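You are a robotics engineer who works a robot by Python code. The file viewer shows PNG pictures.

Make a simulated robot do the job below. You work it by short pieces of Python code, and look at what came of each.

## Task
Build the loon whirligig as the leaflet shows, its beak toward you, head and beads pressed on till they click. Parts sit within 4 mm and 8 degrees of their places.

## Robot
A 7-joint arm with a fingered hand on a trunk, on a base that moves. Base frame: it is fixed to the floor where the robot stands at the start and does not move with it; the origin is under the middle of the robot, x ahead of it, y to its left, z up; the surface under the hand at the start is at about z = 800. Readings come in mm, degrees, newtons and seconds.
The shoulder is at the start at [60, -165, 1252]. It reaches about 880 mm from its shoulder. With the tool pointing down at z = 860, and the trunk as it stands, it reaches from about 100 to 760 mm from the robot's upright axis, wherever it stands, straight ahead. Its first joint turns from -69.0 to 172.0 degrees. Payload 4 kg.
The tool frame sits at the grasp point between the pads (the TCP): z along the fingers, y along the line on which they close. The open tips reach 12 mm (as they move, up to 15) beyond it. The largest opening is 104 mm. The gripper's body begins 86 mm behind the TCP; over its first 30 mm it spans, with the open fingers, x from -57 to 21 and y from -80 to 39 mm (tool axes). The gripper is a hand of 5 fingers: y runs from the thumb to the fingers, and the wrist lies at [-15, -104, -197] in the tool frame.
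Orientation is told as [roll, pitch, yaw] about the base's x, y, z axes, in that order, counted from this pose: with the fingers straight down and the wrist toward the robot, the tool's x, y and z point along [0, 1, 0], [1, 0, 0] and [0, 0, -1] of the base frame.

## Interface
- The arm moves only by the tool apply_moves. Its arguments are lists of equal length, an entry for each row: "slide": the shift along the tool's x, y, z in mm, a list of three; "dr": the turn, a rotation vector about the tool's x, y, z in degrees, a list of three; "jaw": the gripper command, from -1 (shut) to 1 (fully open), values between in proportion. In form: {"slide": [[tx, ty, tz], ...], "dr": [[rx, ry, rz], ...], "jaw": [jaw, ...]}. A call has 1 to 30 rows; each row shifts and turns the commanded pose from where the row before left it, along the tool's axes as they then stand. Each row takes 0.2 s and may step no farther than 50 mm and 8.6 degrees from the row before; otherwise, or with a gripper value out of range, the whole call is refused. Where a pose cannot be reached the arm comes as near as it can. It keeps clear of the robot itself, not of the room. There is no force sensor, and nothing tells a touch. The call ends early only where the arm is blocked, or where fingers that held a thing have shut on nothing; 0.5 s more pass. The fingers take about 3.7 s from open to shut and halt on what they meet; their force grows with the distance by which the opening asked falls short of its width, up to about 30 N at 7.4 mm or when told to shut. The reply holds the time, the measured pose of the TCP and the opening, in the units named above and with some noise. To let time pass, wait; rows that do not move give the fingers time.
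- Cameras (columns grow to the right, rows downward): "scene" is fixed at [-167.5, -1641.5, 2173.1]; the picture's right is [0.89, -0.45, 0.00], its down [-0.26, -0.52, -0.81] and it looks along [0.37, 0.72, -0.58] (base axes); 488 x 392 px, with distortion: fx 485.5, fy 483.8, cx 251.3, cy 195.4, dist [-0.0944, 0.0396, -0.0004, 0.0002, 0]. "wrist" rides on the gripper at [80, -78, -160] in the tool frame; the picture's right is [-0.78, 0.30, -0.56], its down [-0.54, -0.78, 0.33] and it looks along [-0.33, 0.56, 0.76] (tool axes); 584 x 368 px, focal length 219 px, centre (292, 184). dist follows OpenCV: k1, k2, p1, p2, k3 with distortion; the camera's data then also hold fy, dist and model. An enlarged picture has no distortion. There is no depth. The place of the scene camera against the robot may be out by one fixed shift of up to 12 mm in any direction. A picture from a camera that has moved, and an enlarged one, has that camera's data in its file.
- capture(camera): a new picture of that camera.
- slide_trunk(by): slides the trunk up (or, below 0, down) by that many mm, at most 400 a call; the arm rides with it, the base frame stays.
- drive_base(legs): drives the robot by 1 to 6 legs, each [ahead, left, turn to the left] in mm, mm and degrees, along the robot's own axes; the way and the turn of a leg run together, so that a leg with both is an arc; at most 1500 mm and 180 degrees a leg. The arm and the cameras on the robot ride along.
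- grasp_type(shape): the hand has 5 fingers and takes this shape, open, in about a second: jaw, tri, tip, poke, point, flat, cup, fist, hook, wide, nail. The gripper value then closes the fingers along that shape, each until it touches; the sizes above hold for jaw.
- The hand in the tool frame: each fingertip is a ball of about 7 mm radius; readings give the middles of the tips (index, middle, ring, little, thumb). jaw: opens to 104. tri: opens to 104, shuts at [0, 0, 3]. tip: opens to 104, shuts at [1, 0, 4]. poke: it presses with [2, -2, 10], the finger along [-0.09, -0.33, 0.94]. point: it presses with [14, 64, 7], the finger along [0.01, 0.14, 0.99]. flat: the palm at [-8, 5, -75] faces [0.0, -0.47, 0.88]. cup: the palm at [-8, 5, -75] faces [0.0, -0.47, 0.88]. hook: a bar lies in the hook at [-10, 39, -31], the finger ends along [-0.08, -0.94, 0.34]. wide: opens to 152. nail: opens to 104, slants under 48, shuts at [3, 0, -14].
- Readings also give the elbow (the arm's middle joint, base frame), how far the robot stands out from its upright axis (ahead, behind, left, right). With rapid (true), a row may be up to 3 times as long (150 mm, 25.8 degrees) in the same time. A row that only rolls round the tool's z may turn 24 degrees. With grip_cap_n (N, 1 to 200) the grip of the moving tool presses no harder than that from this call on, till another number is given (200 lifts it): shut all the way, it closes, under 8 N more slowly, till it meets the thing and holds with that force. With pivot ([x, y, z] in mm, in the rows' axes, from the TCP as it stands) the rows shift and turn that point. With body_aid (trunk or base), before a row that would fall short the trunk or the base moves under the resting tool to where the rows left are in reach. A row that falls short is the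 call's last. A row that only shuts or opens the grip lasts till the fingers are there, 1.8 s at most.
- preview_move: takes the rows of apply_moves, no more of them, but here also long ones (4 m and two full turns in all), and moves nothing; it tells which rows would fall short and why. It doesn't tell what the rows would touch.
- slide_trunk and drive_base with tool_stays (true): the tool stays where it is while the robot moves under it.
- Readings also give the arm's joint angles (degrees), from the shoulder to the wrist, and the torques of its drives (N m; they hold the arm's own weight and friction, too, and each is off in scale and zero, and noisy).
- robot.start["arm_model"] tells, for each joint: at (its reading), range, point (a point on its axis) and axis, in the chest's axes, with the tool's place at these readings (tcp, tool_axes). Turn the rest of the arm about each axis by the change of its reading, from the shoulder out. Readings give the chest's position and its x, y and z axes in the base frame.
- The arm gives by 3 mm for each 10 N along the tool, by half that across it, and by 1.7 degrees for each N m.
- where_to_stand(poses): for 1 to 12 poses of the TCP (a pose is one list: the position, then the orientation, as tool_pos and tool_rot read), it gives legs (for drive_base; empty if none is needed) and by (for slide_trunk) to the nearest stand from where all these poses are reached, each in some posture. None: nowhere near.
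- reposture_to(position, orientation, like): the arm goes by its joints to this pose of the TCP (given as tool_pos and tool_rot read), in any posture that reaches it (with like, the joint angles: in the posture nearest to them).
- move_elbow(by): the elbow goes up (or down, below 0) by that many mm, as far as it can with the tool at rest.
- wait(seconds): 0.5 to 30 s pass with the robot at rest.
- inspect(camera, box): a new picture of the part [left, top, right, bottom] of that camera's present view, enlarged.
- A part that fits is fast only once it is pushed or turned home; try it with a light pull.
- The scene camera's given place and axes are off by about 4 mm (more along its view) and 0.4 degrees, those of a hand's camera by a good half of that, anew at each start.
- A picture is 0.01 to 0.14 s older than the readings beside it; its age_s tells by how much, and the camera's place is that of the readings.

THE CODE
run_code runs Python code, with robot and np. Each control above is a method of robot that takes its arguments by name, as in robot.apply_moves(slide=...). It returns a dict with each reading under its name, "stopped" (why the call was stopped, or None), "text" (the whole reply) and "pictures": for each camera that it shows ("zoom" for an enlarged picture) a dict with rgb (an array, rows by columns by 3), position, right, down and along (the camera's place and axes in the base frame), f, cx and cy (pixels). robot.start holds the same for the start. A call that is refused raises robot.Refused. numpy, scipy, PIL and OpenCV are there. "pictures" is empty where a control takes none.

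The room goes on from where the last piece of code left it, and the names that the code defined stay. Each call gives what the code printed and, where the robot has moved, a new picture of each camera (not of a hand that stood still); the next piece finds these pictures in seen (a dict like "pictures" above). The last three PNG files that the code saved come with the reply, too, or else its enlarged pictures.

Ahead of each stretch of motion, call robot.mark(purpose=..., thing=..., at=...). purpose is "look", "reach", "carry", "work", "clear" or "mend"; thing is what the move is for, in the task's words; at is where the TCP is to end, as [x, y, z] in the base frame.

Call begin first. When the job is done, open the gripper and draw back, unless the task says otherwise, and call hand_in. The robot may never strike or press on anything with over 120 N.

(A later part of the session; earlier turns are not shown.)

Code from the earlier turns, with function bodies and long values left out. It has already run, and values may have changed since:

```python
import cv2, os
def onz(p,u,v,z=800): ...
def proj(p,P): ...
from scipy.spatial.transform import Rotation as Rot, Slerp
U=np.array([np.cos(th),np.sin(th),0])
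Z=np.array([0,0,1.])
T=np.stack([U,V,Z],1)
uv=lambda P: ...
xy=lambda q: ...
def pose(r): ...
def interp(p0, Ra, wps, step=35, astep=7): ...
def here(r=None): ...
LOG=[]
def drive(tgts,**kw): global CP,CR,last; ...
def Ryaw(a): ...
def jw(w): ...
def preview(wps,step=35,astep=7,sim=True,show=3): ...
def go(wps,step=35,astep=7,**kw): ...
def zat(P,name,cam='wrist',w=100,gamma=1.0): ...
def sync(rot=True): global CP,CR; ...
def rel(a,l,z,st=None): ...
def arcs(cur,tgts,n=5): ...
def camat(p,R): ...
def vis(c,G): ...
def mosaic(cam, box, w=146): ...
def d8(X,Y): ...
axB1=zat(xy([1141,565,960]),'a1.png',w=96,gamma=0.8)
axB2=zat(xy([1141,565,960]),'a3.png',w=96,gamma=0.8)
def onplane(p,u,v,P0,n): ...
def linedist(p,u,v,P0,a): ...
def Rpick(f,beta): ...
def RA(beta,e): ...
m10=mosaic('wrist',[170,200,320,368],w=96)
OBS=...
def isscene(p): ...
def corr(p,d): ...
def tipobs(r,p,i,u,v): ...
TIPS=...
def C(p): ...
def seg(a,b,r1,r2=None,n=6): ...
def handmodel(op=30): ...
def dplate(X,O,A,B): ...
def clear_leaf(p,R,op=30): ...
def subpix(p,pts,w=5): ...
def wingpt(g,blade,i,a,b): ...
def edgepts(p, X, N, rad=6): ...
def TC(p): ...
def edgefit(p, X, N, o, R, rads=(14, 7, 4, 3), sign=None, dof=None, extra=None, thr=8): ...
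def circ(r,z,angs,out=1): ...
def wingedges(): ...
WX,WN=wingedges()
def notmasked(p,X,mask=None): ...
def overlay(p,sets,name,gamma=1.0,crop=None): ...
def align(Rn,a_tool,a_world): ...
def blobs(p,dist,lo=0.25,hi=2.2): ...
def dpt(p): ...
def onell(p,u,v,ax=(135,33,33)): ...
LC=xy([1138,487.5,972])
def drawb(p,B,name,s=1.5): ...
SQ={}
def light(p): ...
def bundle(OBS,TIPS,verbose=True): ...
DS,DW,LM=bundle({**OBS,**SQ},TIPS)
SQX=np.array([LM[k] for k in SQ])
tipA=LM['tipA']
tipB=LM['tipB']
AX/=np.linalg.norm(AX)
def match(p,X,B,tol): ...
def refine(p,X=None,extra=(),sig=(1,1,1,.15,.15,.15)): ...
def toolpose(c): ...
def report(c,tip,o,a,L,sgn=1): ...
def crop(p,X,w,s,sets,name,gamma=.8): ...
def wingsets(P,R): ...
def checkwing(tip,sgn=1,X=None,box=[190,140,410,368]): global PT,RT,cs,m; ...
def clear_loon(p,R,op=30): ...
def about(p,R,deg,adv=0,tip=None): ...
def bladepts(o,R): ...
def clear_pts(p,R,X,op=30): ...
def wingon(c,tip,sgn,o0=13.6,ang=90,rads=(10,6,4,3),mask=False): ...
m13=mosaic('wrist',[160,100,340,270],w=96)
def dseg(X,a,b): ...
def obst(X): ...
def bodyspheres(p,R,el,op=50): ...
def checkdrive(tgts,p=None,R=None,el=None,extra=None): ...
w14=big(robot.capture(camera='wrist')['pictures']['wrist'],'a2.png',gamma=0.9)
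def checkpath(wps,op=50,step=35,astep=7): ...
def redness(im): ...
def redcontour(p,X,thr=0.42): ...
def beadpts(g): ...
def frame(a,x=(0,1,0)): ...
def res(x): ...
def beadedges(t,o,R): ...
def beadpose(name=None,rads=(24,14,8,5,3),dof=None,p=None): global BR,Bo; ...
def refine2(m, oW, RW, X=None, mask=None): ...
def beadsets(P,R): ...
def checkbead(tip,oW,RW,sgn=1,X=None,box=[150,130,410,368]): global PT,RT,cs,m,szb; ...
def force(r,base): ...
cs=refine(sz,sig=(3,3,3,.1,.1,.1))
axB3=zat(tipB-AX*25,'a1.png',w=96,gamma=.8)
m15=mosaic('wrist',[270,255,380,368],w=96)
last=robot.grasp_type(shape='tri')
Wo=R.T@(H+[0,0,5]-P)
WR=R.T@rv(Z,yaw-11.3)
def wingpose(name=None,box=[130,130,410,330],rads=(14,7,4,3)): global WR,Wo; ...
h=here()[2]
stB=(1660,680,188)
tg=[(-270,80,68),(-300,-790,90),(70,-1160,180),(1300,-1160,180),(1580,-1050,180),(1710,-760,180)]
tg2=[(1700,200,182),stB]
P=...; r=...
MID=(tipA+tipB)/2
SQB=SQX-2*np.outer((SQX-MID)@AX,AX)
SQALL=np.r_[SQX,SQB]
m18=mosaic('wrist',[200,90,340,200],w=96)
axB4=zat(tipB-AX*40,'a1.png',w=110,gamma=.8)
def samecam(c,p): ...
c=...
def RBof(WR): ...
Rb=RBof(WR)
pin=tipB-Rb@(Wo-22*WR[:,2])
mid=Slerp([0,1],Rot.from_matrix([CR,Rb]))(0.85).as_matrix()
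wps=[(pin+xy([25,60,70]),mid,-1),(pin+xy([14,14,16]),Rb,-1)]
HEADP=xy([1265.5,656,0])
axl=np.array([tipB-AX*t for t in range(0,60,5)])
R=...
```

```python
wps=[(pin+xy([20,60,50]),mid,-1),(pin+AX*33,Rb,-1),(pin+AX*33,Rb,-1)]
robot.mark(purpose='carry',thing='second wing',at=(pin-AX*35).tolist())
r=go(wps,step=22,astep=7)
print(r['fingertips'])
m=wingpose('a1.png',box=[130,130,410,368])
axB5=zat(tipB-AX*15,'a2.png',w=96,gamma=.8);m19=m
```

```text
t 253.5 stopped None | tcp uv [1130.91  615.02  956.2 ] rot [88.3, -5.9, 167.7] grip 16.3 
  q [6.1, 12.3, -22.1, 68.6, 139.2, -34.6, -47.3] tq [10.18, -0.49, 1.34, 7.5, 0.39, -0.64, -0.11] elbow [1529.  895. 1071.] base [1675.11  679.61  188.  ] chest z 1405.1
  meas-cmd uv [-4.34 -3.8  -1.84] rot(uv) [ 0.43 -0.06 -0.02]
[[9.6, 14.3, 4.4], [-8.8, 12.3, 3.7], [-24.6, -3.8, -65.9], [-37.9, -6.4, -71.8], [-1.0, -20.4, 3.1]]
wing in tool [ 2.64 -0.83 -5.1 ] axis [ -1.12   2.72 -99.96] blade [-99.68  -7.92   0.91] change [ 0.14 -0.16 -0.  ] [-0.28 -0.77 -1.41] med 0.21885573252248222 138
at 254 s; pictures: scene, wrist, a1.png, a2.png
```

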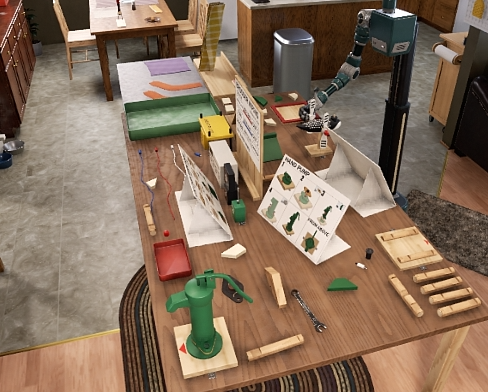

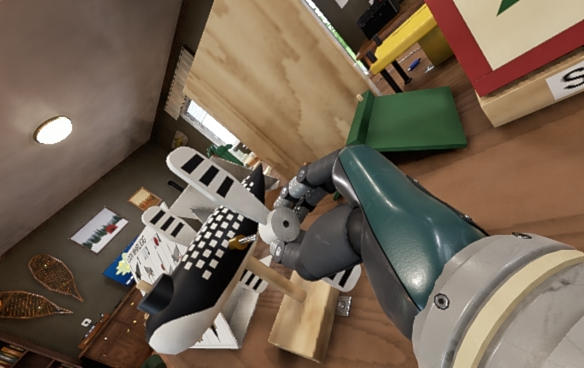

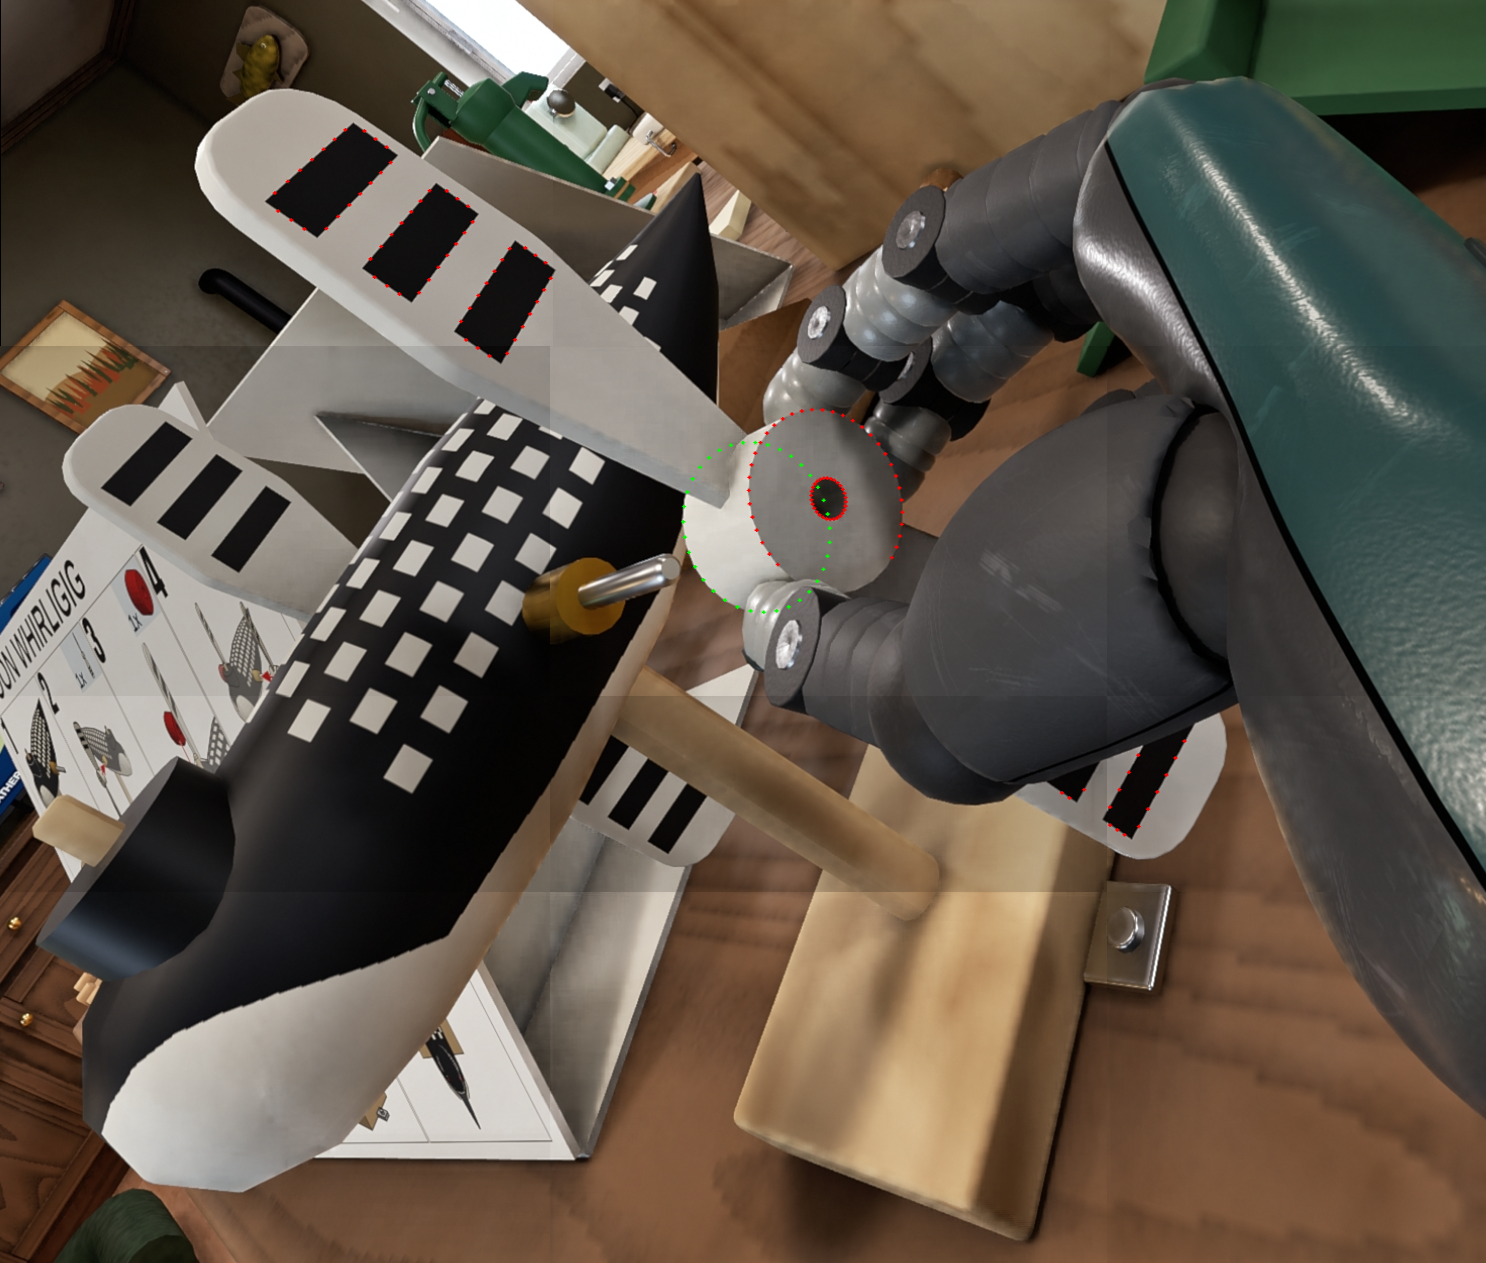

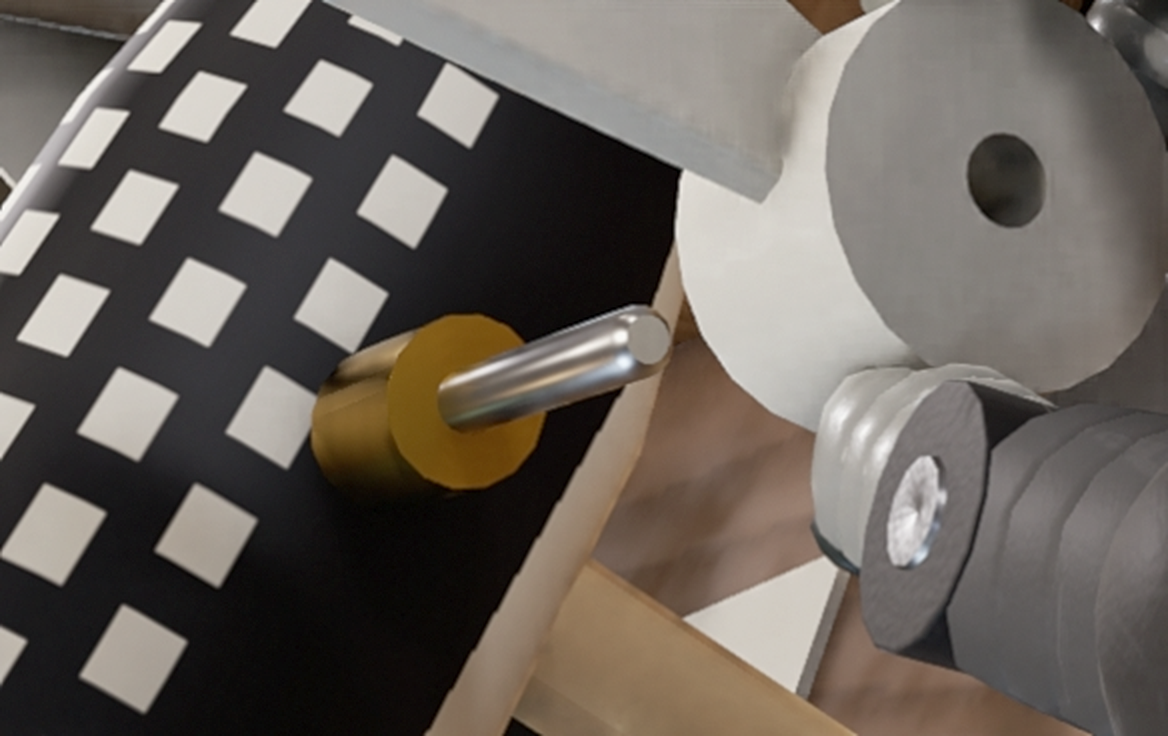

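```python
names=list(SQ)+[k+'B' for k in SQ];SQ2={k:list(v) for k,v in SQ.items()}
def automatch(p,only=None,tol=1.3):
    c=refine(p,SQALL);B=blobs(p,dpt(p));q=proj(c,SQALL)
    nrm=(SQALL-LC);nrm-=np.outer(nrm@U,U);nrm/=np.linalg.norm(nrm,axis=1)[:,None];vd=p['position']-SQALL;vd/=np.linalg.norm(vd,axis=1)[:,None]
    for i,n in enumerate(names):
        if (only and not n.endswith(only)) or nrm[i]@vd[i]<0.35: continue
        d=np.linalg.norm(B-q[i],axis=1)*dpt(p)/p['f']
        if d.min()<tol: SQ2.setdefault(n,[]).append((p,*B[d.argmin()]))
for p in (m13,m15,m18,m19,axB1,axB2): automatch(p)
automatch(m10,'B')
SQ2={k:v for k,v in SQ2.items() if len(v)>=2}
OBS['tipB']=[(axB1,565,430),(axB2,584,432),(axB3,662,527),(axB4,573,553),(axB5,649,341)]
OBS['slvB']=[(axB1,480,101),(axB2,478,86),(axB4,571,375),(axB5,467,401)]
OBS['peg'].append((axB3,368,522));OBS['tail'].append((m19,697,173))
DS,DW,LM=bundle({**OBS,**SQ2},TIPS,verbose=False)
for k in ('tipA','slvA','slvB','tipB','peg','tail','s0_0','s0_0B','s0_9','s0_5','s0_5B'): print(k,uv(LM[k]))
```

```text
refine n 22 d [-0.15  0.23 -0.17 -0.   -0.07 -0.08] rms px 0.18996143893909617
 refine n 16 d [-0.33 -0.21 -0.83  0.04 -0.09  0.05] rms px 0.26148358295860613
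 refine n 36 d [ 0.59  1.35  1.65 -0.1  -0.15 -0.18] rms px 0.29983509197837105
 refine n 21 d [-0.35  1.59  1.68 -0.03 -0.14 -0.22] rms px 0.5095114489178265
 refine n 8 d [ 2.62 -0.75 -1.   -0.01 -0.33  0.02] rms px 1.3706700190905214
 refine n 7 d [ 2.69 -0.58 -0.48 -0.02 -0.46  0.  ] rms px 1.6029392348869556
 refine n 22 d [-1.52  0.21 -0.3  -0.01 -0.2  -0.26] rms px 0.4467369429438704
chi2 133.6123794601507 325
scene [10.1  -7.01 -2.25 -0.24 -0.21  0.06] [3.2  3.56 2.26 0.08 0.07 0.06]
wrist [ 0.96 -1.11 -0.8  -0.14  0.17  0.21] [0.37 0.42 0.54 0.06 0.06 0.07]
tz -0.2009385413673192 0.7394332573378188
outlier s0_8B 8 [1.99 2.75]
tipA [1139.13  405.78  960.05]
slvA [1139.05  441.31  960.14]
slvB [1137.81  534.    960.54]
tipB [1137.43  569.49  960.3 ]
peg [1213.02  489.   1017.75]
tail [995.17 486.55 983.28]
s0_0 [1180.94  461.92  969.35]
s0_0B [1180.42  515.29  969.91]
s0_9 [1068.85  465.16  972.17]
s0_5 [1118.54  460.85  970.76]
s0_5B [1118.11  514.99  971.  ]
at 254 s; pictures: none, as the robot has not moved
```

```python
tipA=LM['tipA'];tipB=LM['tipB'];AX=(tipB-tipA)/np.linalg.norm(tipB-tipA);AU=np.cross(AX,Z);AU/=np.linalg.norm(AU);TA=np.stack([AU,AX,np.cross(AU,AX)],1)
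SQX=np.array([LM[k] for k in SQ2 if not k.endswith('B')]);SQALL=np.array([LM[k] for k in SQ2 if k!='s0_8B'])
m=wingpose(box=[130,130,410,368])
c=refine(m,SQALL);PT,RT=report(c,tipB,Wo,WR[:,2],22,-1);print(proj(samecam(c,axB5),tipB))
def RBof(WR):
    xw=-TA[:,2];zw=AX;return np.stack([xw,np.cross(zw,xw),zw],1)@WR.T
def aim(Pd,Rd): return CP+(Pd-PT),Rd@RT.T@CR
Rb=RBof(WR);t1,R1=aim(tipB+AX*3.5-Rb@(Wo-22*WR[:,2]),Rb)
r=go([(t1+AX*6,R1,-1,8),(t1,R1,-1,3),(t1,R1,-1)])
def checkwingB():
    global m,cs,PT,RT
    m=wingpose(box=[130,130,410,368]);c=refine(m,SQALL);PT,RT=report(c,tipB,Wo,WR[:,2],22,-1)
    b=(RT@WR[:,0])@TA;print('blade elev',np.degrees(np.arctan2(-b[2],-b[0])))
    ax=np.array([tipB-AX*t for t in np.arange(0,36,5)])
    crop(c,tipB,300,1.8,wingsets(PT,RT)+[(ax,(0,255,255))],'a2.png')
    sz=zat(tipB,None,'scene',w=82);cs=refine(sz,sig=(3,3,3,.1,.1,.1))
    crop(cs,tipB+30*Z,200,2.5,wingsets(PT,RT)+[(ax,(0,255,255))],'a1.png')
checkwingB()
```

```text
wing in tool [ 2.57 -1.06 -4.34] axis [ -1.04   2.64 -99.96] blade [-99.68  -7.95   0.83] change [-0.08 -0.24  0.77] [-0.05 -0.05  0.02] med 0.23335092291256337 135
 refine n 22 d [ 0.07  0.61 -0.07 -0.08  0.04 -0.05] rms px 0.0895152713916156
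 mouth-tip (u,axial,z) [-4.75 27.12 -0.98] outer [-4.65 49.12 -0.51] tilt deg [0.26 1.24]
[[647.21 341.5 ]]
t 255.2 stopped None | tcp uv [1134.73  588.76  954.9 ] rot [89.7, -4.6, 167.7] grip 16.6 
  q [6.3, 9.4, -22.6, 67.5, 138.7, -33.8, -47.2] tq [8.88, -1.71, 1.37, 8.05, 0.38, -0.71, -0.1] elbow [1530.  879. 1070.] base [1674.99  679.68  188.  ] chest z 1405.1
  meas-cmd uv [-5.5  -6.43 -3.67] rot(uv) [ 0.24  0.03 -0.12]
wing in tool [ 3.28 -1.29 -4.36] axis [  1.29   1.35 -99.98] blade [-99.37 -11.13  -1.43] change [ 0.71 -0.23 -0.02] [-0.74 -1.37  1.83] med 0.20921840736795336 135
 refine n 22 d [ 0.79 -0.29 -2.33  0.07  0.03 -0.13] rms px 0.14901242308434356
 mouth-tip (u,axial,z) [-0.71  3.74 -0.24] outer [-0.32 25.73  0.15] tilt deg [1.03 1.02]
blade elev 91.82155505980161
 refine n 27 d [ 0.31 -0.36  1.09  0.01 -0.01  0.02] rms px 0.11935455246255446
at 255 s; pictures: scene, wrist, a2.png, a1.png
```

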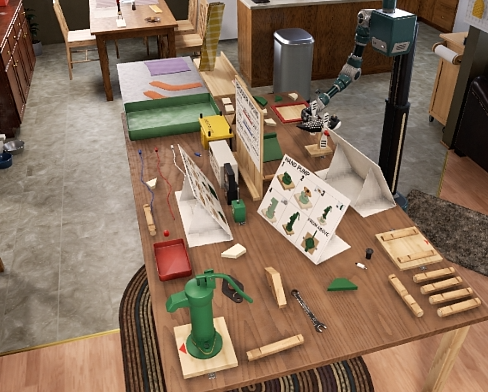

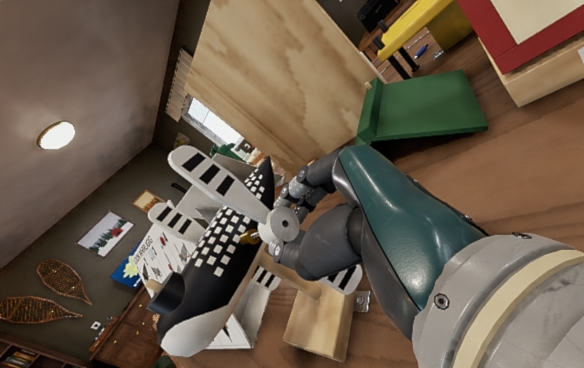

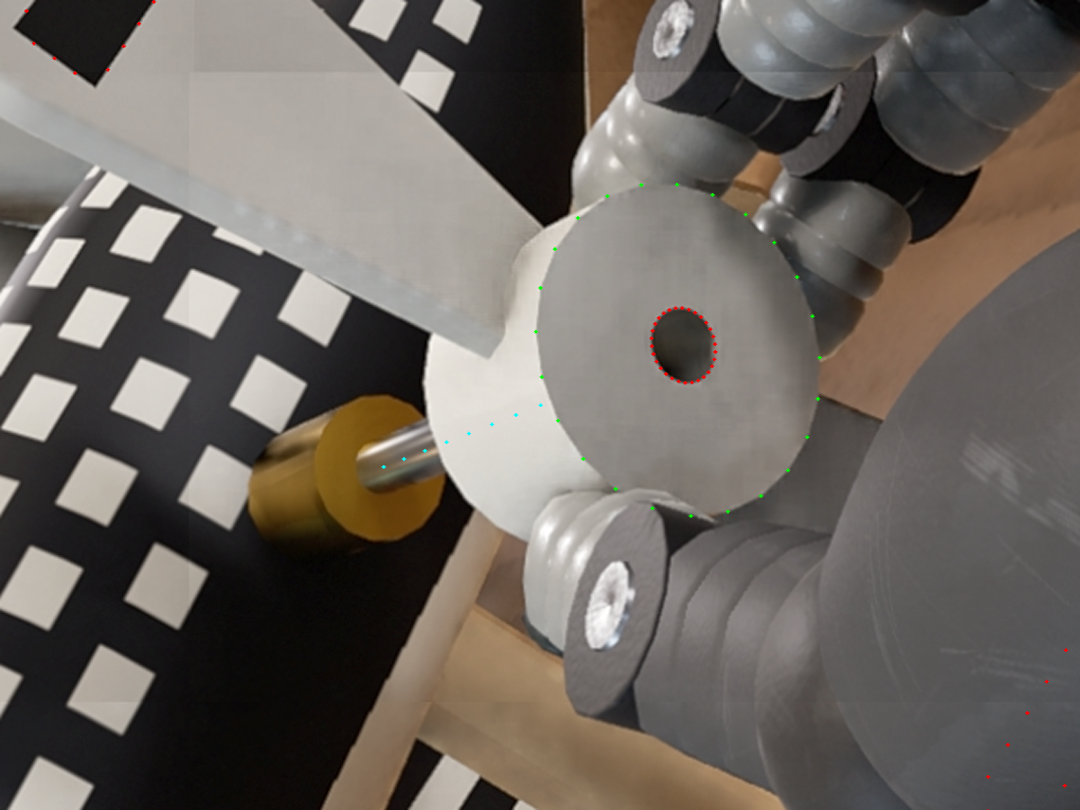

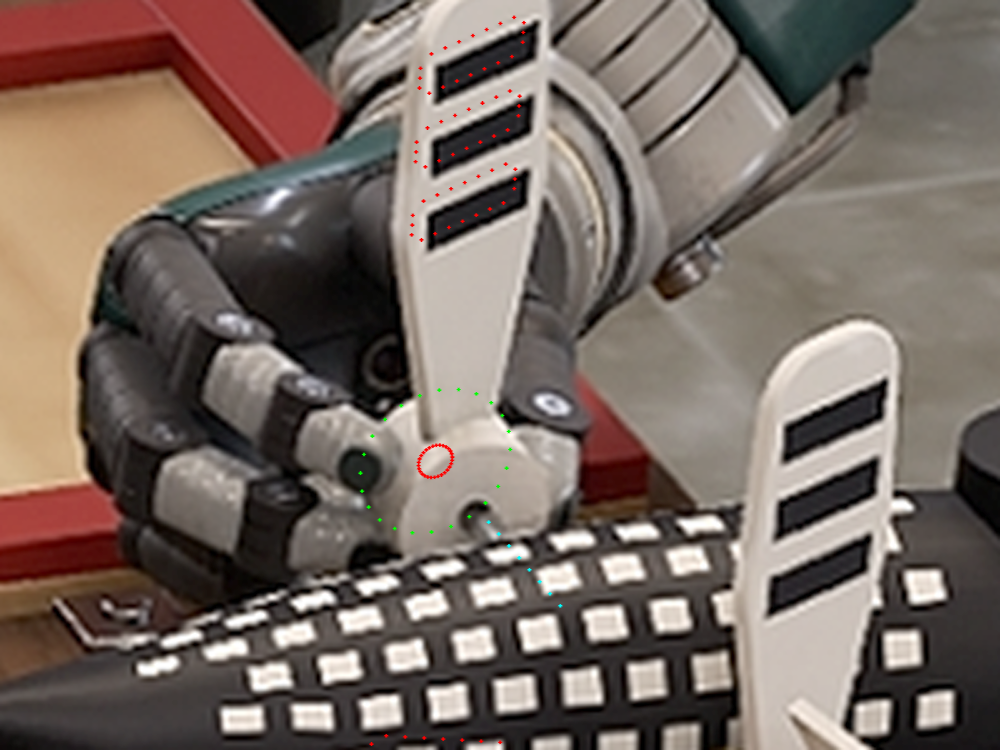

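```python
robot.mark(purpose='work',thing='second wing',at=(PT-AX*39).tolist())
t1=CP+TA@np.array([0.7,-1.2,0.4])
r=go([(t1,CR,-1),(t1-AX*11,CR,-1,2.2)])
checkwingB();os.remove('a1.png')
```

```text
t 256.8 stopped None | tcp uv [1134.36  577.88  956.4 ] rot [89.7, -4.6, 167.7] grip 16.7 
  q [6.6, 8.1, -22.8, 66.9, 138.1, -33.3, -47.6] tq [9.02, -1.32, 1.0, 7.98, 0.35, -0.63, -0.05] elbow [1531.  872. 1066.] base [1674.99  679.68  188.  ] chest z 1404.7
  meas-cmd uv [-6.7  -5.13 -2.55] rot(uv) [ 0.24  0.03 -0.12]
wing in tool [ 3.32 -1.33 -4.38] axis [  0.86   1.31 -99.99] blade [-99.42 -10.69  -0.99] change [ 0.05 -0.04 -0.03] [-0.02  0.25 -0.25] med 0.21325381787145625 141
 refine n 20 d [ 0.14  0.03 -1.73  0.04  0.04 -0.1 ] rms px 0.1277323003985775
 mouth-tip (u,axial,z) [-0.44 -8.15  0.19] outer [-0.07 13.84  0.46] tilt deg [0.97 0.71]
blade elev 91.5803741629261
 refine n 27 d [ 0.31 -0.36  1.07  0.01 -0.01  0.02] rms px 0.11922411283424036
at 257 s; pictures: scene, wrist, a2.png
```

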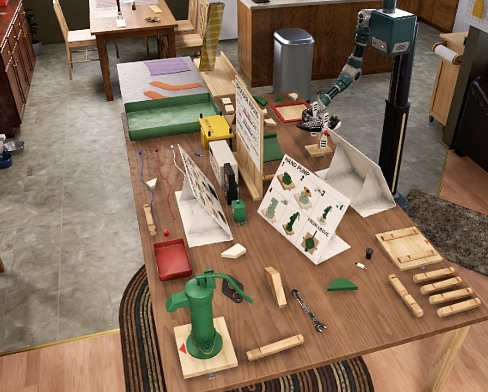

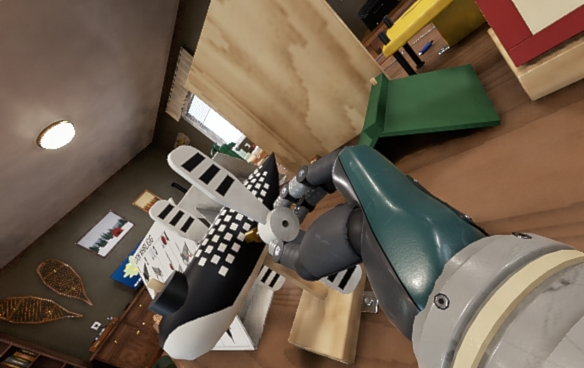

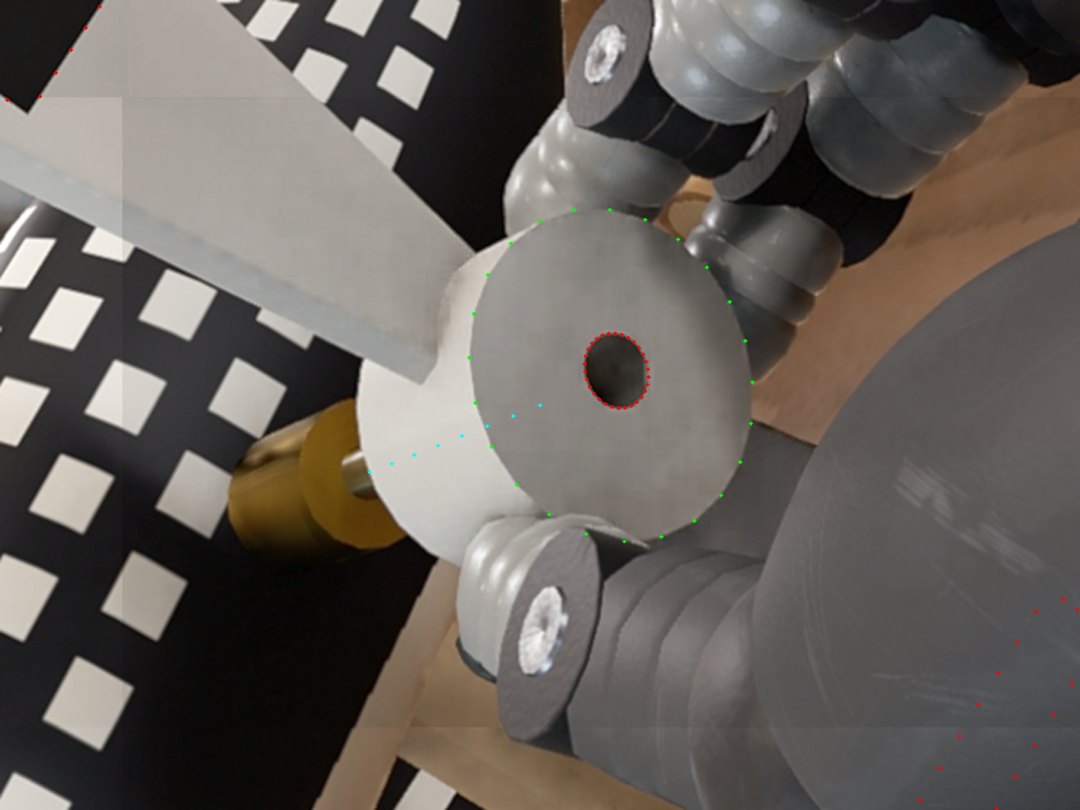

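```python
piv=CP+CR@(Wo-11*WR[:,2])
p1,R1=about(CP,CR,-1.5,-24,tip=piv);p1=p1+AU*0.3
r=go([(p1,R1,-1,5),(p1-AX*4.2,R1,-1,1.5),(p1-AX*4.2,R1,-1)])
checkwingB();os.remove('a1.png')
oB=PT+RT@Wo;RBw=RT@WR;BB=bladepts(oB,RBw)
h=here()[2]
out=[(CP+AX*14,CR,jw(50),7),(CP+AX*45+[0,0,5],CR,jw(50),16),(CP+xy([10,75,70]),Rpick(h-10,68),jw(50)),(rel(520,-20,1140),Rpick(h-12,35),jw(50))]
off=PT-CP
print([clear_pts(p+off,R,BB,50) for p,R,j in interp(CP,CR,out)])
preview(out,show=5)
print([uv(onz(C(w14),*a)) for a in [(253,540,820),(226,588,815),(300,545,835),(322,490,835),(279,595,835)]])
```

```text
t 258.9 stopped None | tcp uv [1135.98  551.89  956.6 ] rot [89.6, -6.1, 167.8] grip 16.3 
  q [7.7, 4.2, -22.2, 64.2, 136.9, -33.7, -51.0] tq [10.24, -4.12, 0.31, 7.66, 0.35, -0.85, -0.12] elbow [1527.  846. 1066.] base [1674.99  679.68  188.  ] chest z 1404.6
  meas-cmd uv [-5.59 -2.91 -2.35] rot(uv) [ 0.38  0.03 -0.04]
wing in tool [ 3.24 -1.24 -4.4 ] axis [  0.05   1.61 -99.99] blade [-99.43 -10.7   -0.22] change [-0.08  0.1  -0.01] [0.17 0.46 0.01] med 0.23283440828406998 128
 refine n 27 d [ 0.16 -1.42 -1.29  0.16 -0.03 -0.09] rms px 0.20956557553665225
 mouth-tip (u,axial,z) [  0.1  -35.44   0.26] outer [  0.4  -13.45   0.44] tilt deg [0.77 0.48]
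blade elev 90.07006017631807
 refine n 27 d [ 0.3  -0.36  1.06  0.01 -0.01  0.02] rms px 0.12011284547480194
[7.9, 8.0, 9.3, 19.1, 32.5, 41.9, 52.1, 57.1, 64.9, 65.6, 67.3, 74.0, 84.3, 96.6]
0 tcp [1142.  559.  959.] q [  4.   7. -23.  72. 137. -32. -50.] err 0.0 elbow [1508.  897. 1054.] wrist [1247.  755.  933.]
5 tcp [1144.  607.  980.] q [  1.  19. -27.  86. 134. -21. -38.] err 0.0 elbow [1513.  967. 1065.] wrist [1252.  803.  976.]
10 tcp [1154.  629. 1073.] q [  73.   49. -112.  121.  164.   42.  -22.] err 6.1 elbow [1285. 1089. 1298.] wrist [1266.  793. 1175.]
11 tcp [1155.  628. 1096.] q [ 104.   32. -143.  126.  164.   51.    1.] err 19.7 elbow [1225. 1011. 1434.] wrist [1269.  779. 1216.]
12 tcp [1156.  628. 1118.] q [ 120.   18. -147.  131.  164.   53.   12.] err 113.4 elbow [1229.  940. 1526.] wrist [1282.  744. 1278.]
13 tcp [1157.  627. 1140.] q [ 136.    1. -147.  136.  164.   50.   29.] err 199.5 elbow [1281.  849. 1615.] wrist [1320.  710. 1329.]
14 every row is in reach
fingertips at the last pose, as now bent (base frame): [[1237.0, 374.0, 1141.0], [1243.0, 388.0, 1130.0], [1274.0, 435.0, 1179.0], [1279.0, 446.0, 1176.0], [1273.0, 373.0, 1136.0]]
[array([234.72,  -1.87, 820.  ]), array([181.54,   6.75, 815.  ]), array([226.66, -80.26, 835.  ]), array([293.45, -77.62, 835.  ]), array([173.9 , -81.15, 835.  ])]
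at 259 s; pictures: scene, wrist, a2.png
```

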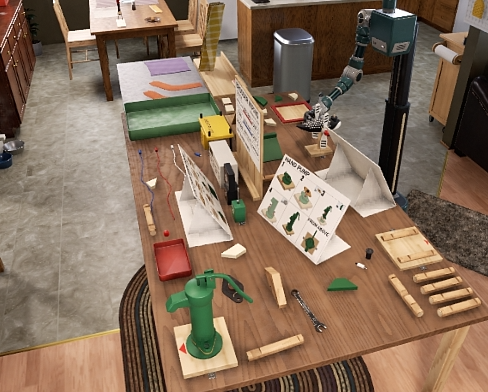

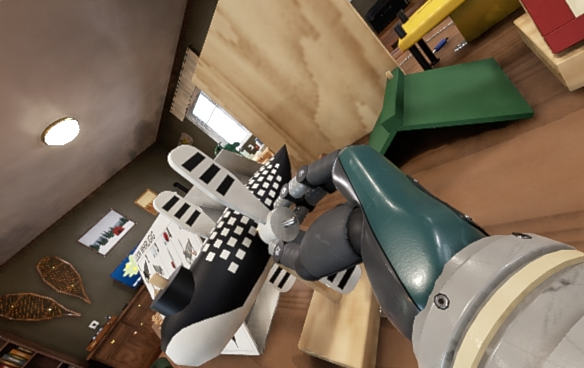

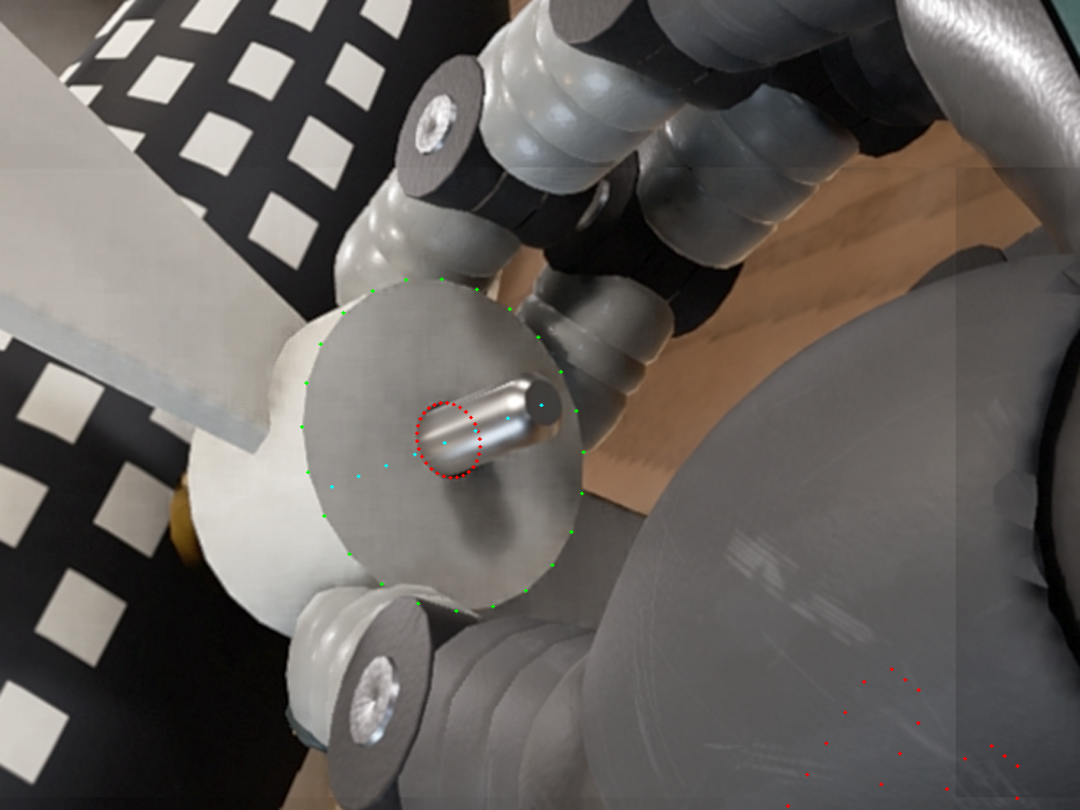

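```python
Rc=Ryaw(h+58)
out=[(CP+AX*14,CR,jw(50),7),(CP+AX*45+[0,0,3],CR,jw(50),16),(CP+xy([20,85,50]),Slerp([0,1],Rot.from_matrix([CR,Rc]))(0.17).as_matrix(),jw(50)),(rel(450,-50,1135),Rc,jw(50))]
print([clear_pts(p+off,R,BB,50) for p,R,j in interp(CP,CR,out)])
preview(out,show=4,astep=8)
robot.mark(purpose='clear',thing='second wing',at=out[-1][0].tolist())
r=go([(CP,CR,jw(46))]+out,astep=8)
m20=mosaic('wrist',[200,80,350,240],w=96);c=refine(m20,SQALL)
oB,RBw=wingon(c,tipB,-1,mask=True)
overlay(c,[(oB+WX@RBw.T,(255,0,0))],'a1.png')
stW=(-215,-15,8)
tg=[(1705,200,182),(1705,-760,180),(1580,-1055,180),(1300,-1165,180),(70,-1165,180),(-300,-795,90)]
tg2=[stW]
arcs(here(),tg+tg2);checkdrive(tg+tg2)
```

```text
[7.9, 8.0, 9.3, 19.1, 32.6, 45.6, 59.3, 72.1, 70.2, 68.8, 67.8, 67.4, 67.8, 69.7, 73.1, 77.6, 83.2, 89.6, 96.7, 104.3, 112.2]
0 tcp [1142.  559.  959.] q [  4.   7. -23.  72. 137. -32. -50.] err 0.0 elbow [1508.  897. 1054.] wrist [1247.  755.  933.]
4 tcp [1141.  600.  962.] q [  2.  11. -21.  75. 138. -34. -47.] err 0.0 elbow [1514.  926. 1056.] wrist [1247.  796.  936.]
8 tcp [1167.  642. 1020.] q [  8.  38. -38.  99. 124. -20. -30.] err 0.0 elbow [1466. 1063. 1114.] wrist [1231.  855. 1050.]
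12 tcp [1189.  652. 1066.] q [ 50.  57. -80. 115.  71. -13.  27.] err 0.0 elbow [1351. 1128. 1251.] wrist [1218.  846. 1174.]
16 tcp [1211.  662. 1112.] q [ 64.  54. -79. 127.  61. -46.  27.] err 0.0 elbow [1311. 1111. 1284.] wrist [1233.  800. 1287.]
18 tcp [1222.  667. 1135.] q [ 72.  49. -81. 131.  61. -62.  25.] err 0.0 elbow [1280. 1086. 1305.] wrist [1251.  768. 1332.]
19 every row is in reach
fingertips at the last pose, as now bent (base frame): [[1325.0, 388.0, 1130.0], [1311.0, 400.0, 1130.0], [1307.0, 423.0, 1200.0], [1299.0, 431.0, 1205.0], [1337.0, 422.0, 1131.0]]
t 265.3 stopped None | tcp uv [1219.13  657.84 1133.1 ] rot [0.0, 0.3, -125.4] grip 49.8 
  q [58.6, 42.7, -66.8, 124.9, 59.4, -69.7, 17.4] tq [13.03, 0.94, 7.93, 3.18, -0.12, 0.46, -0.07] elbow [1335. 1023. 1273.] base [1674.99  679.68  188.  ] chest z 1403.9
  meas-cmd uv [-3.28 -8.73 -1.9 ] rot(uv) [ 0.27 -0.12 -0.1 ]
 refine n 36 d [-0.42  0.14 -0.85 -0.05 -0.02 -0.16] rms px 0.1315211761213357
wing outer face in from tip 13.49669621604431 blade elev 84.97928269855326 1.6693336229734872 42
[11.9, 480.7, -6.0] [(1685, 584, 187), (1693, 488, 186), (1699, 392, 184), (1703, 296, 183), (1705, 200, 182)]
[16.8, 959.9, -2.0] [(1708, 8, 182), (1709, -184, 181), (1709, -376, 181), (1708, -568, 180), (1705, -760, 180)]
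[125.0, 295.0, 0.0] [(1680, -819, 180), (1655, -878, 180), (1630, -937, 180), (1605, -996, 180), (1580, -1055, 180)]
[280.0, 110.0, 0.0] [(1524, -1077, 180), (1468, -1099, 180), (1412, -1121, 180), (1356, -1143, 180), (1300, -1165, 180)]
[1230.0, 0.0, 0.0] [(1054, -1165, 180), (808, -1165, 180), (562, -1165, 180), (316, -1165, 180), (70, -1165, 180)]
[581.2, 0.0, -90.0] [(-44, -1147, 162), (-147, -1094, 144), (-229, -1012, 126), (-282, -909, 108), (-300, -795, 90)]
[702.9, 488.2, -82.0] [(-376, -642, 74), (-406, -475, 58), (-388, -305, 41), (-322, -148, 25), (-215, -15, 8)]
{'pump': (115, [562.0, -1165.0]), 'cabin': (119, [-215.0, -15.0]), 'cabinG': (185, [-215.0, -15.0]), 'loonleaf': (101, [1709.0, -136.0]), 'wingA': (92, [1695.0, 464.0]), 'board': (418, [-215.0, -15.0]), 'wall': (566, [-136.0, -1103.0])} axis to table 329
at 265 s; pictures: scene, wrist, a1.png
```

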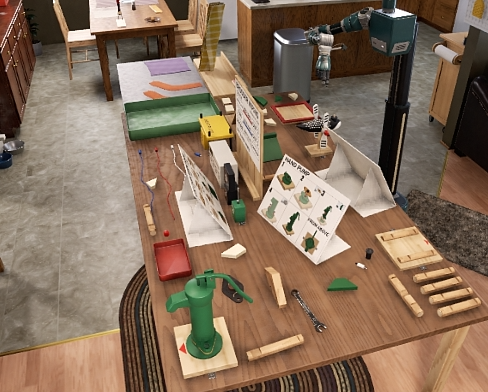

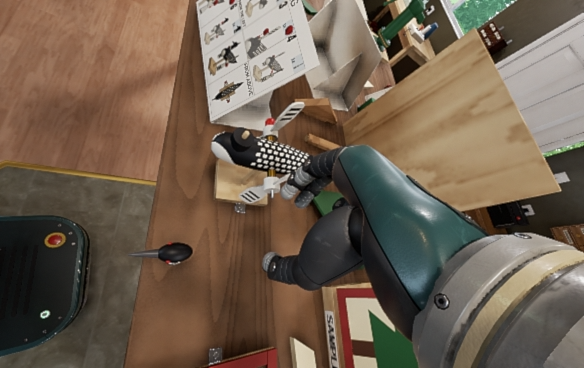

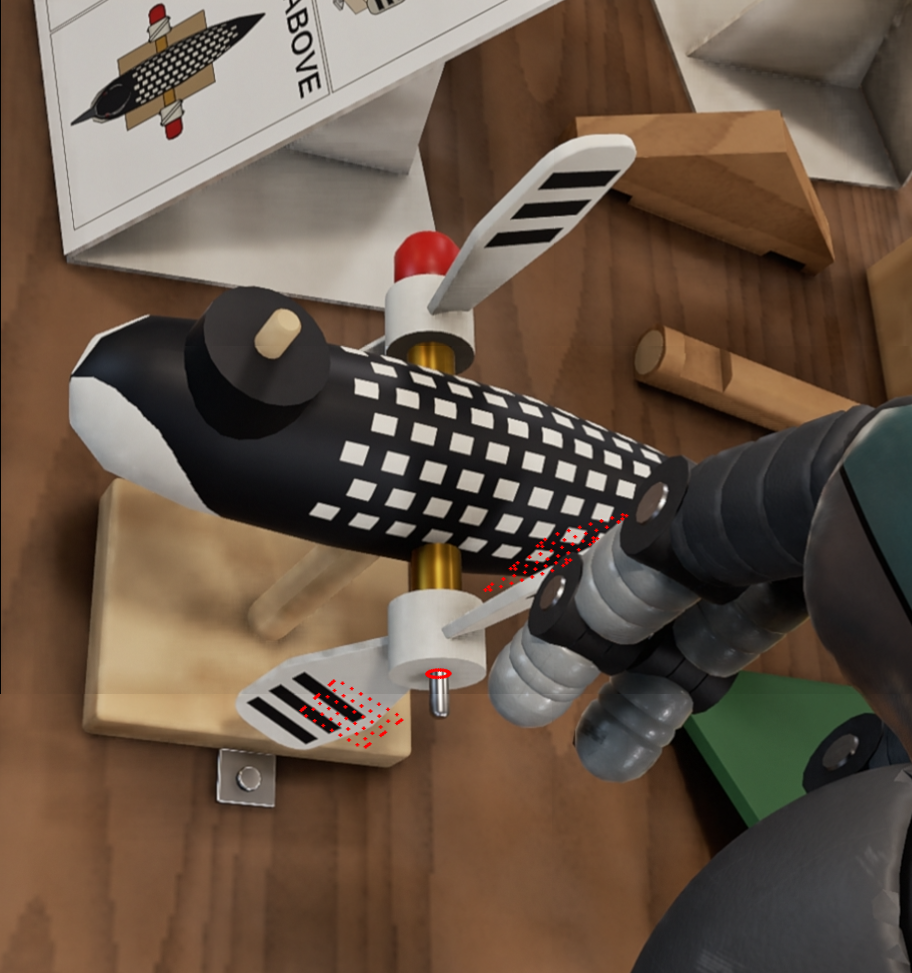

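```python
for a in (98,101,104,107): oB_,RB_=wingon(c,tipB,-1,ang=a,mask=True)
sz=zat(tipB,'a1.png','scene',w=82,gamma=.8)
```

```text
wing outer face in from tip 13.016167053639832 blade elev 98.50054703594921 0.23487363836613695 73
wing outer face in from tip 13.021755229851566 blade elev 98.52975139190018 0.21105125280653644 72
wing outer face in from tip 13.028821129106058 blade elev 98.47336668584936 0.18150005131137842 68
wing outer face in from tip 13.076694818528614 blade elev 99.04948101948371 0.199992023739183 43
at 265 s; pictures: a1.png
```

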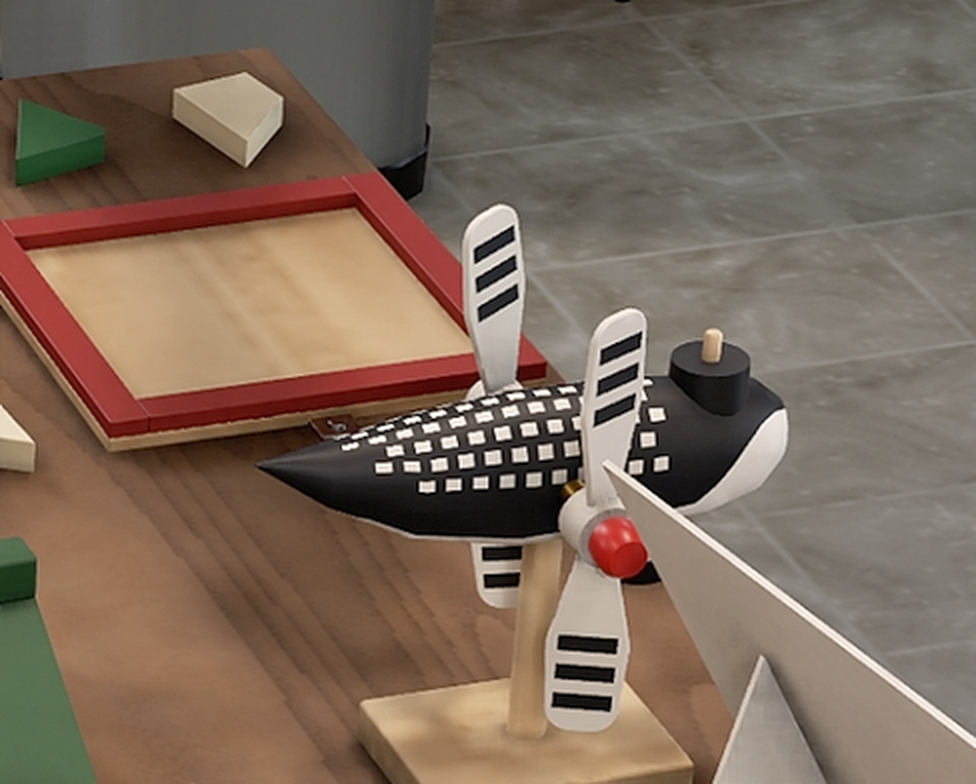

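```python
oB,RBw=wingon(c,tipB,-1,ang=99,mask=True);BB=bladepts(oB,RBw)
Bc=xy([234.7,-2,810.5])
robot.mark(purpose='reach',thing='second bead',at=Bc.tolist())
r=drive(tg)
if not r['stopped']:
    tg2=[(-290,-380,55),stW];checkdrive(tg2);r=drive(tg2)
b6=zat(Bc,'a1.png',w=160)
```

```text
wing outer face in from tip 13.026241001684676 blade elev 98.52358286361995 0.22683769944404558 73
[[11.9, 480.7, -6.0], [16.8, 959.9, -2.0], [125.0, 295.0, 0.0], [280.0, 110.0, 0.0], [1230.0, 0.0, 0.0], [581.2, 0.0, -90.0]]
t 288.6 stopped None | tcp uv [-261.91 -339.2  1133.4 ] rot [0.0, 0.7, 136.1] grip 49.8 
  q [58.2, 49.3, -65.7, 121.8, 66.3, -63.8, 9.7] tq [14.17, 1.17, 7.73, 2.75, -0.12, 0.35, -0.03] elbow [ 111. -528. 1284.] base [-300.14 -790.94   89.8 ] chest z 1402.1
{'pump': (143, [-303.0, -781.0]), 'cabin': (118, [-215.0, -15.0]), 'cabinG': (187, [-215.0, -15.0]), 'loonleaf': (830, [-215.0, -15.0]), 'wingA': (926, [-215.0, -15.0]), 'board': (415, [-215.0, -15.0]), 'wall': (801, [-303.0, -781.0])} axis to table 335
[[400.9, 116.4, -34.8], [261.9, 279.8, -47.0]]
t 294.4 stopped None | tcp uv [ 233.46   16.67 1135.3 ] rot [-0.2, 0.5, 54.8] grip 49.8 
  q [57.9, 50.1, -65.4, 119.8, 68.1, -62.5, 7.0] tq [13.6, 2.43, 8.16, 2.7, -0.14, 0.42, -0.03] elbow [ 100. -388. 1284.] base [-217.36  -13.55    8.3 ] chest z 1402.5
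at 294 s; pictures: scene, wrist, a1.png
```

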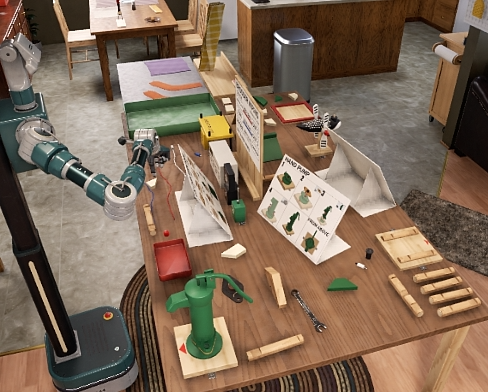

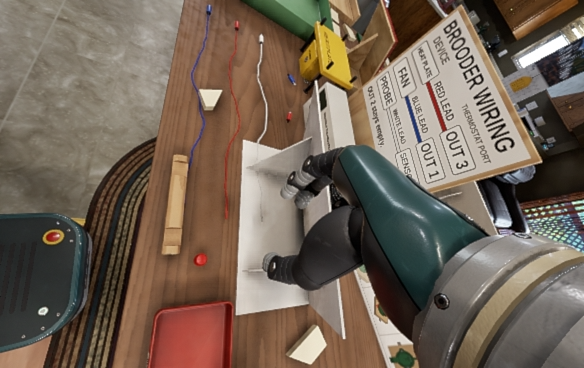

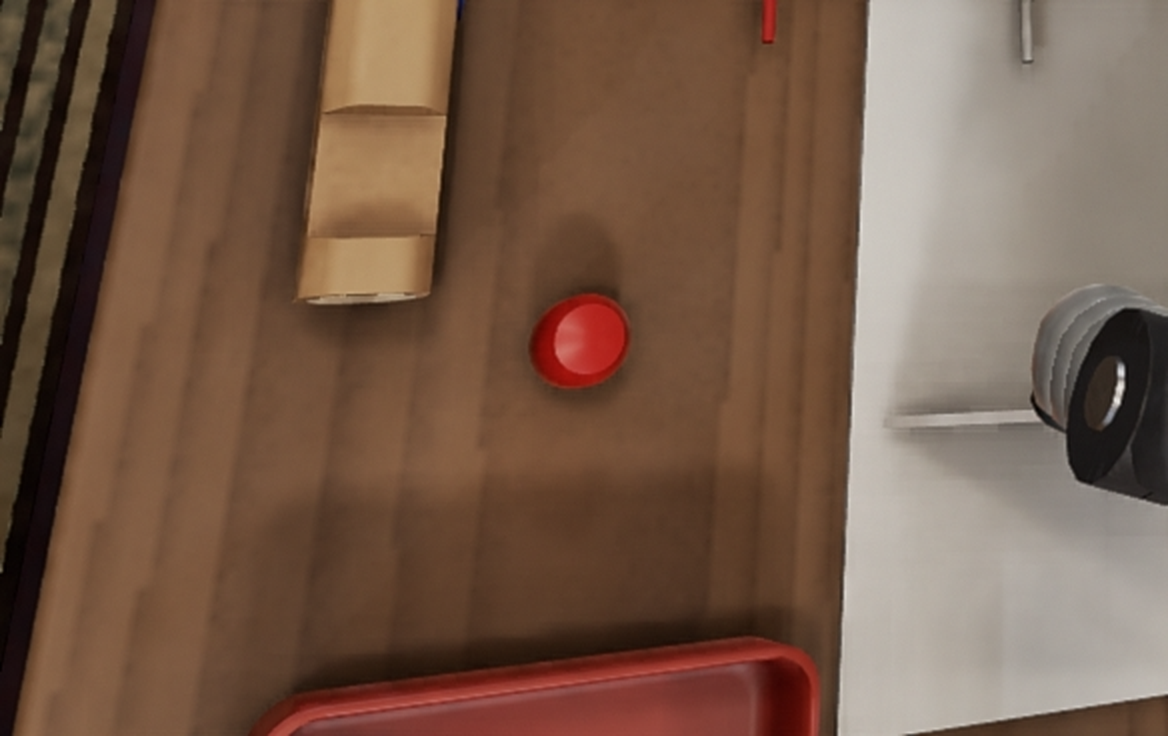

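```python
Bc=onz(C(b6),590,338,820);print(uv(Bc));Bc[2]=810.3
last=robot.grasp_type(shape='tip');LOG.append(last);sync()
Rg=Ryaw(66)
wps=[(Bc+[0,0,45],Rg,jw(44))]
checkpath(wps+[(Bc,Rg,0)])
robot.mark(purpose='reach',thing='second bead',at=(Bc+[0,0,3]).tolist())
r=go(wps*2,step=30)
print(r['fingertips'])
b7=zat(Bc,'a1.png',w=96)
```

```text
[234.73   5.23 820.  ]
{'cabin': (59, [234.0, 10.0, 980.0]), 'cabinG': (53, [235.0, 5.0, 810.0])}
t 298.8 stopped None | tcp uv [235.93   1.76 854.9 ] rot [-0.2, 0.1, 54.6] grip 43.1 
  q [37.2, 40.4, -78.2, 88.3, 56.7, -29.9, -10.2] tq [13.31, 2.84, 6.45, 4.6, 0.04, 0.38, -0.08] elbow [  62. -348. 1188.] base [-217.28  -13.44    8.3 ] chest z 1402.0
  meas-cmd uv [ 1.2  -3.47 -0.4 ] rot(uv) [-0.17 -0.14 -0.1 ]
[[0.6, 29.1, 4.7], [-9.2, -4.5, -46.7], [-25.5, -7.8, -56.1], [-36.0, -7.9, -61.1], [0.6, -29.8, 3.1]]
at 299 s; pictures: scene, wrist, a1.png
```

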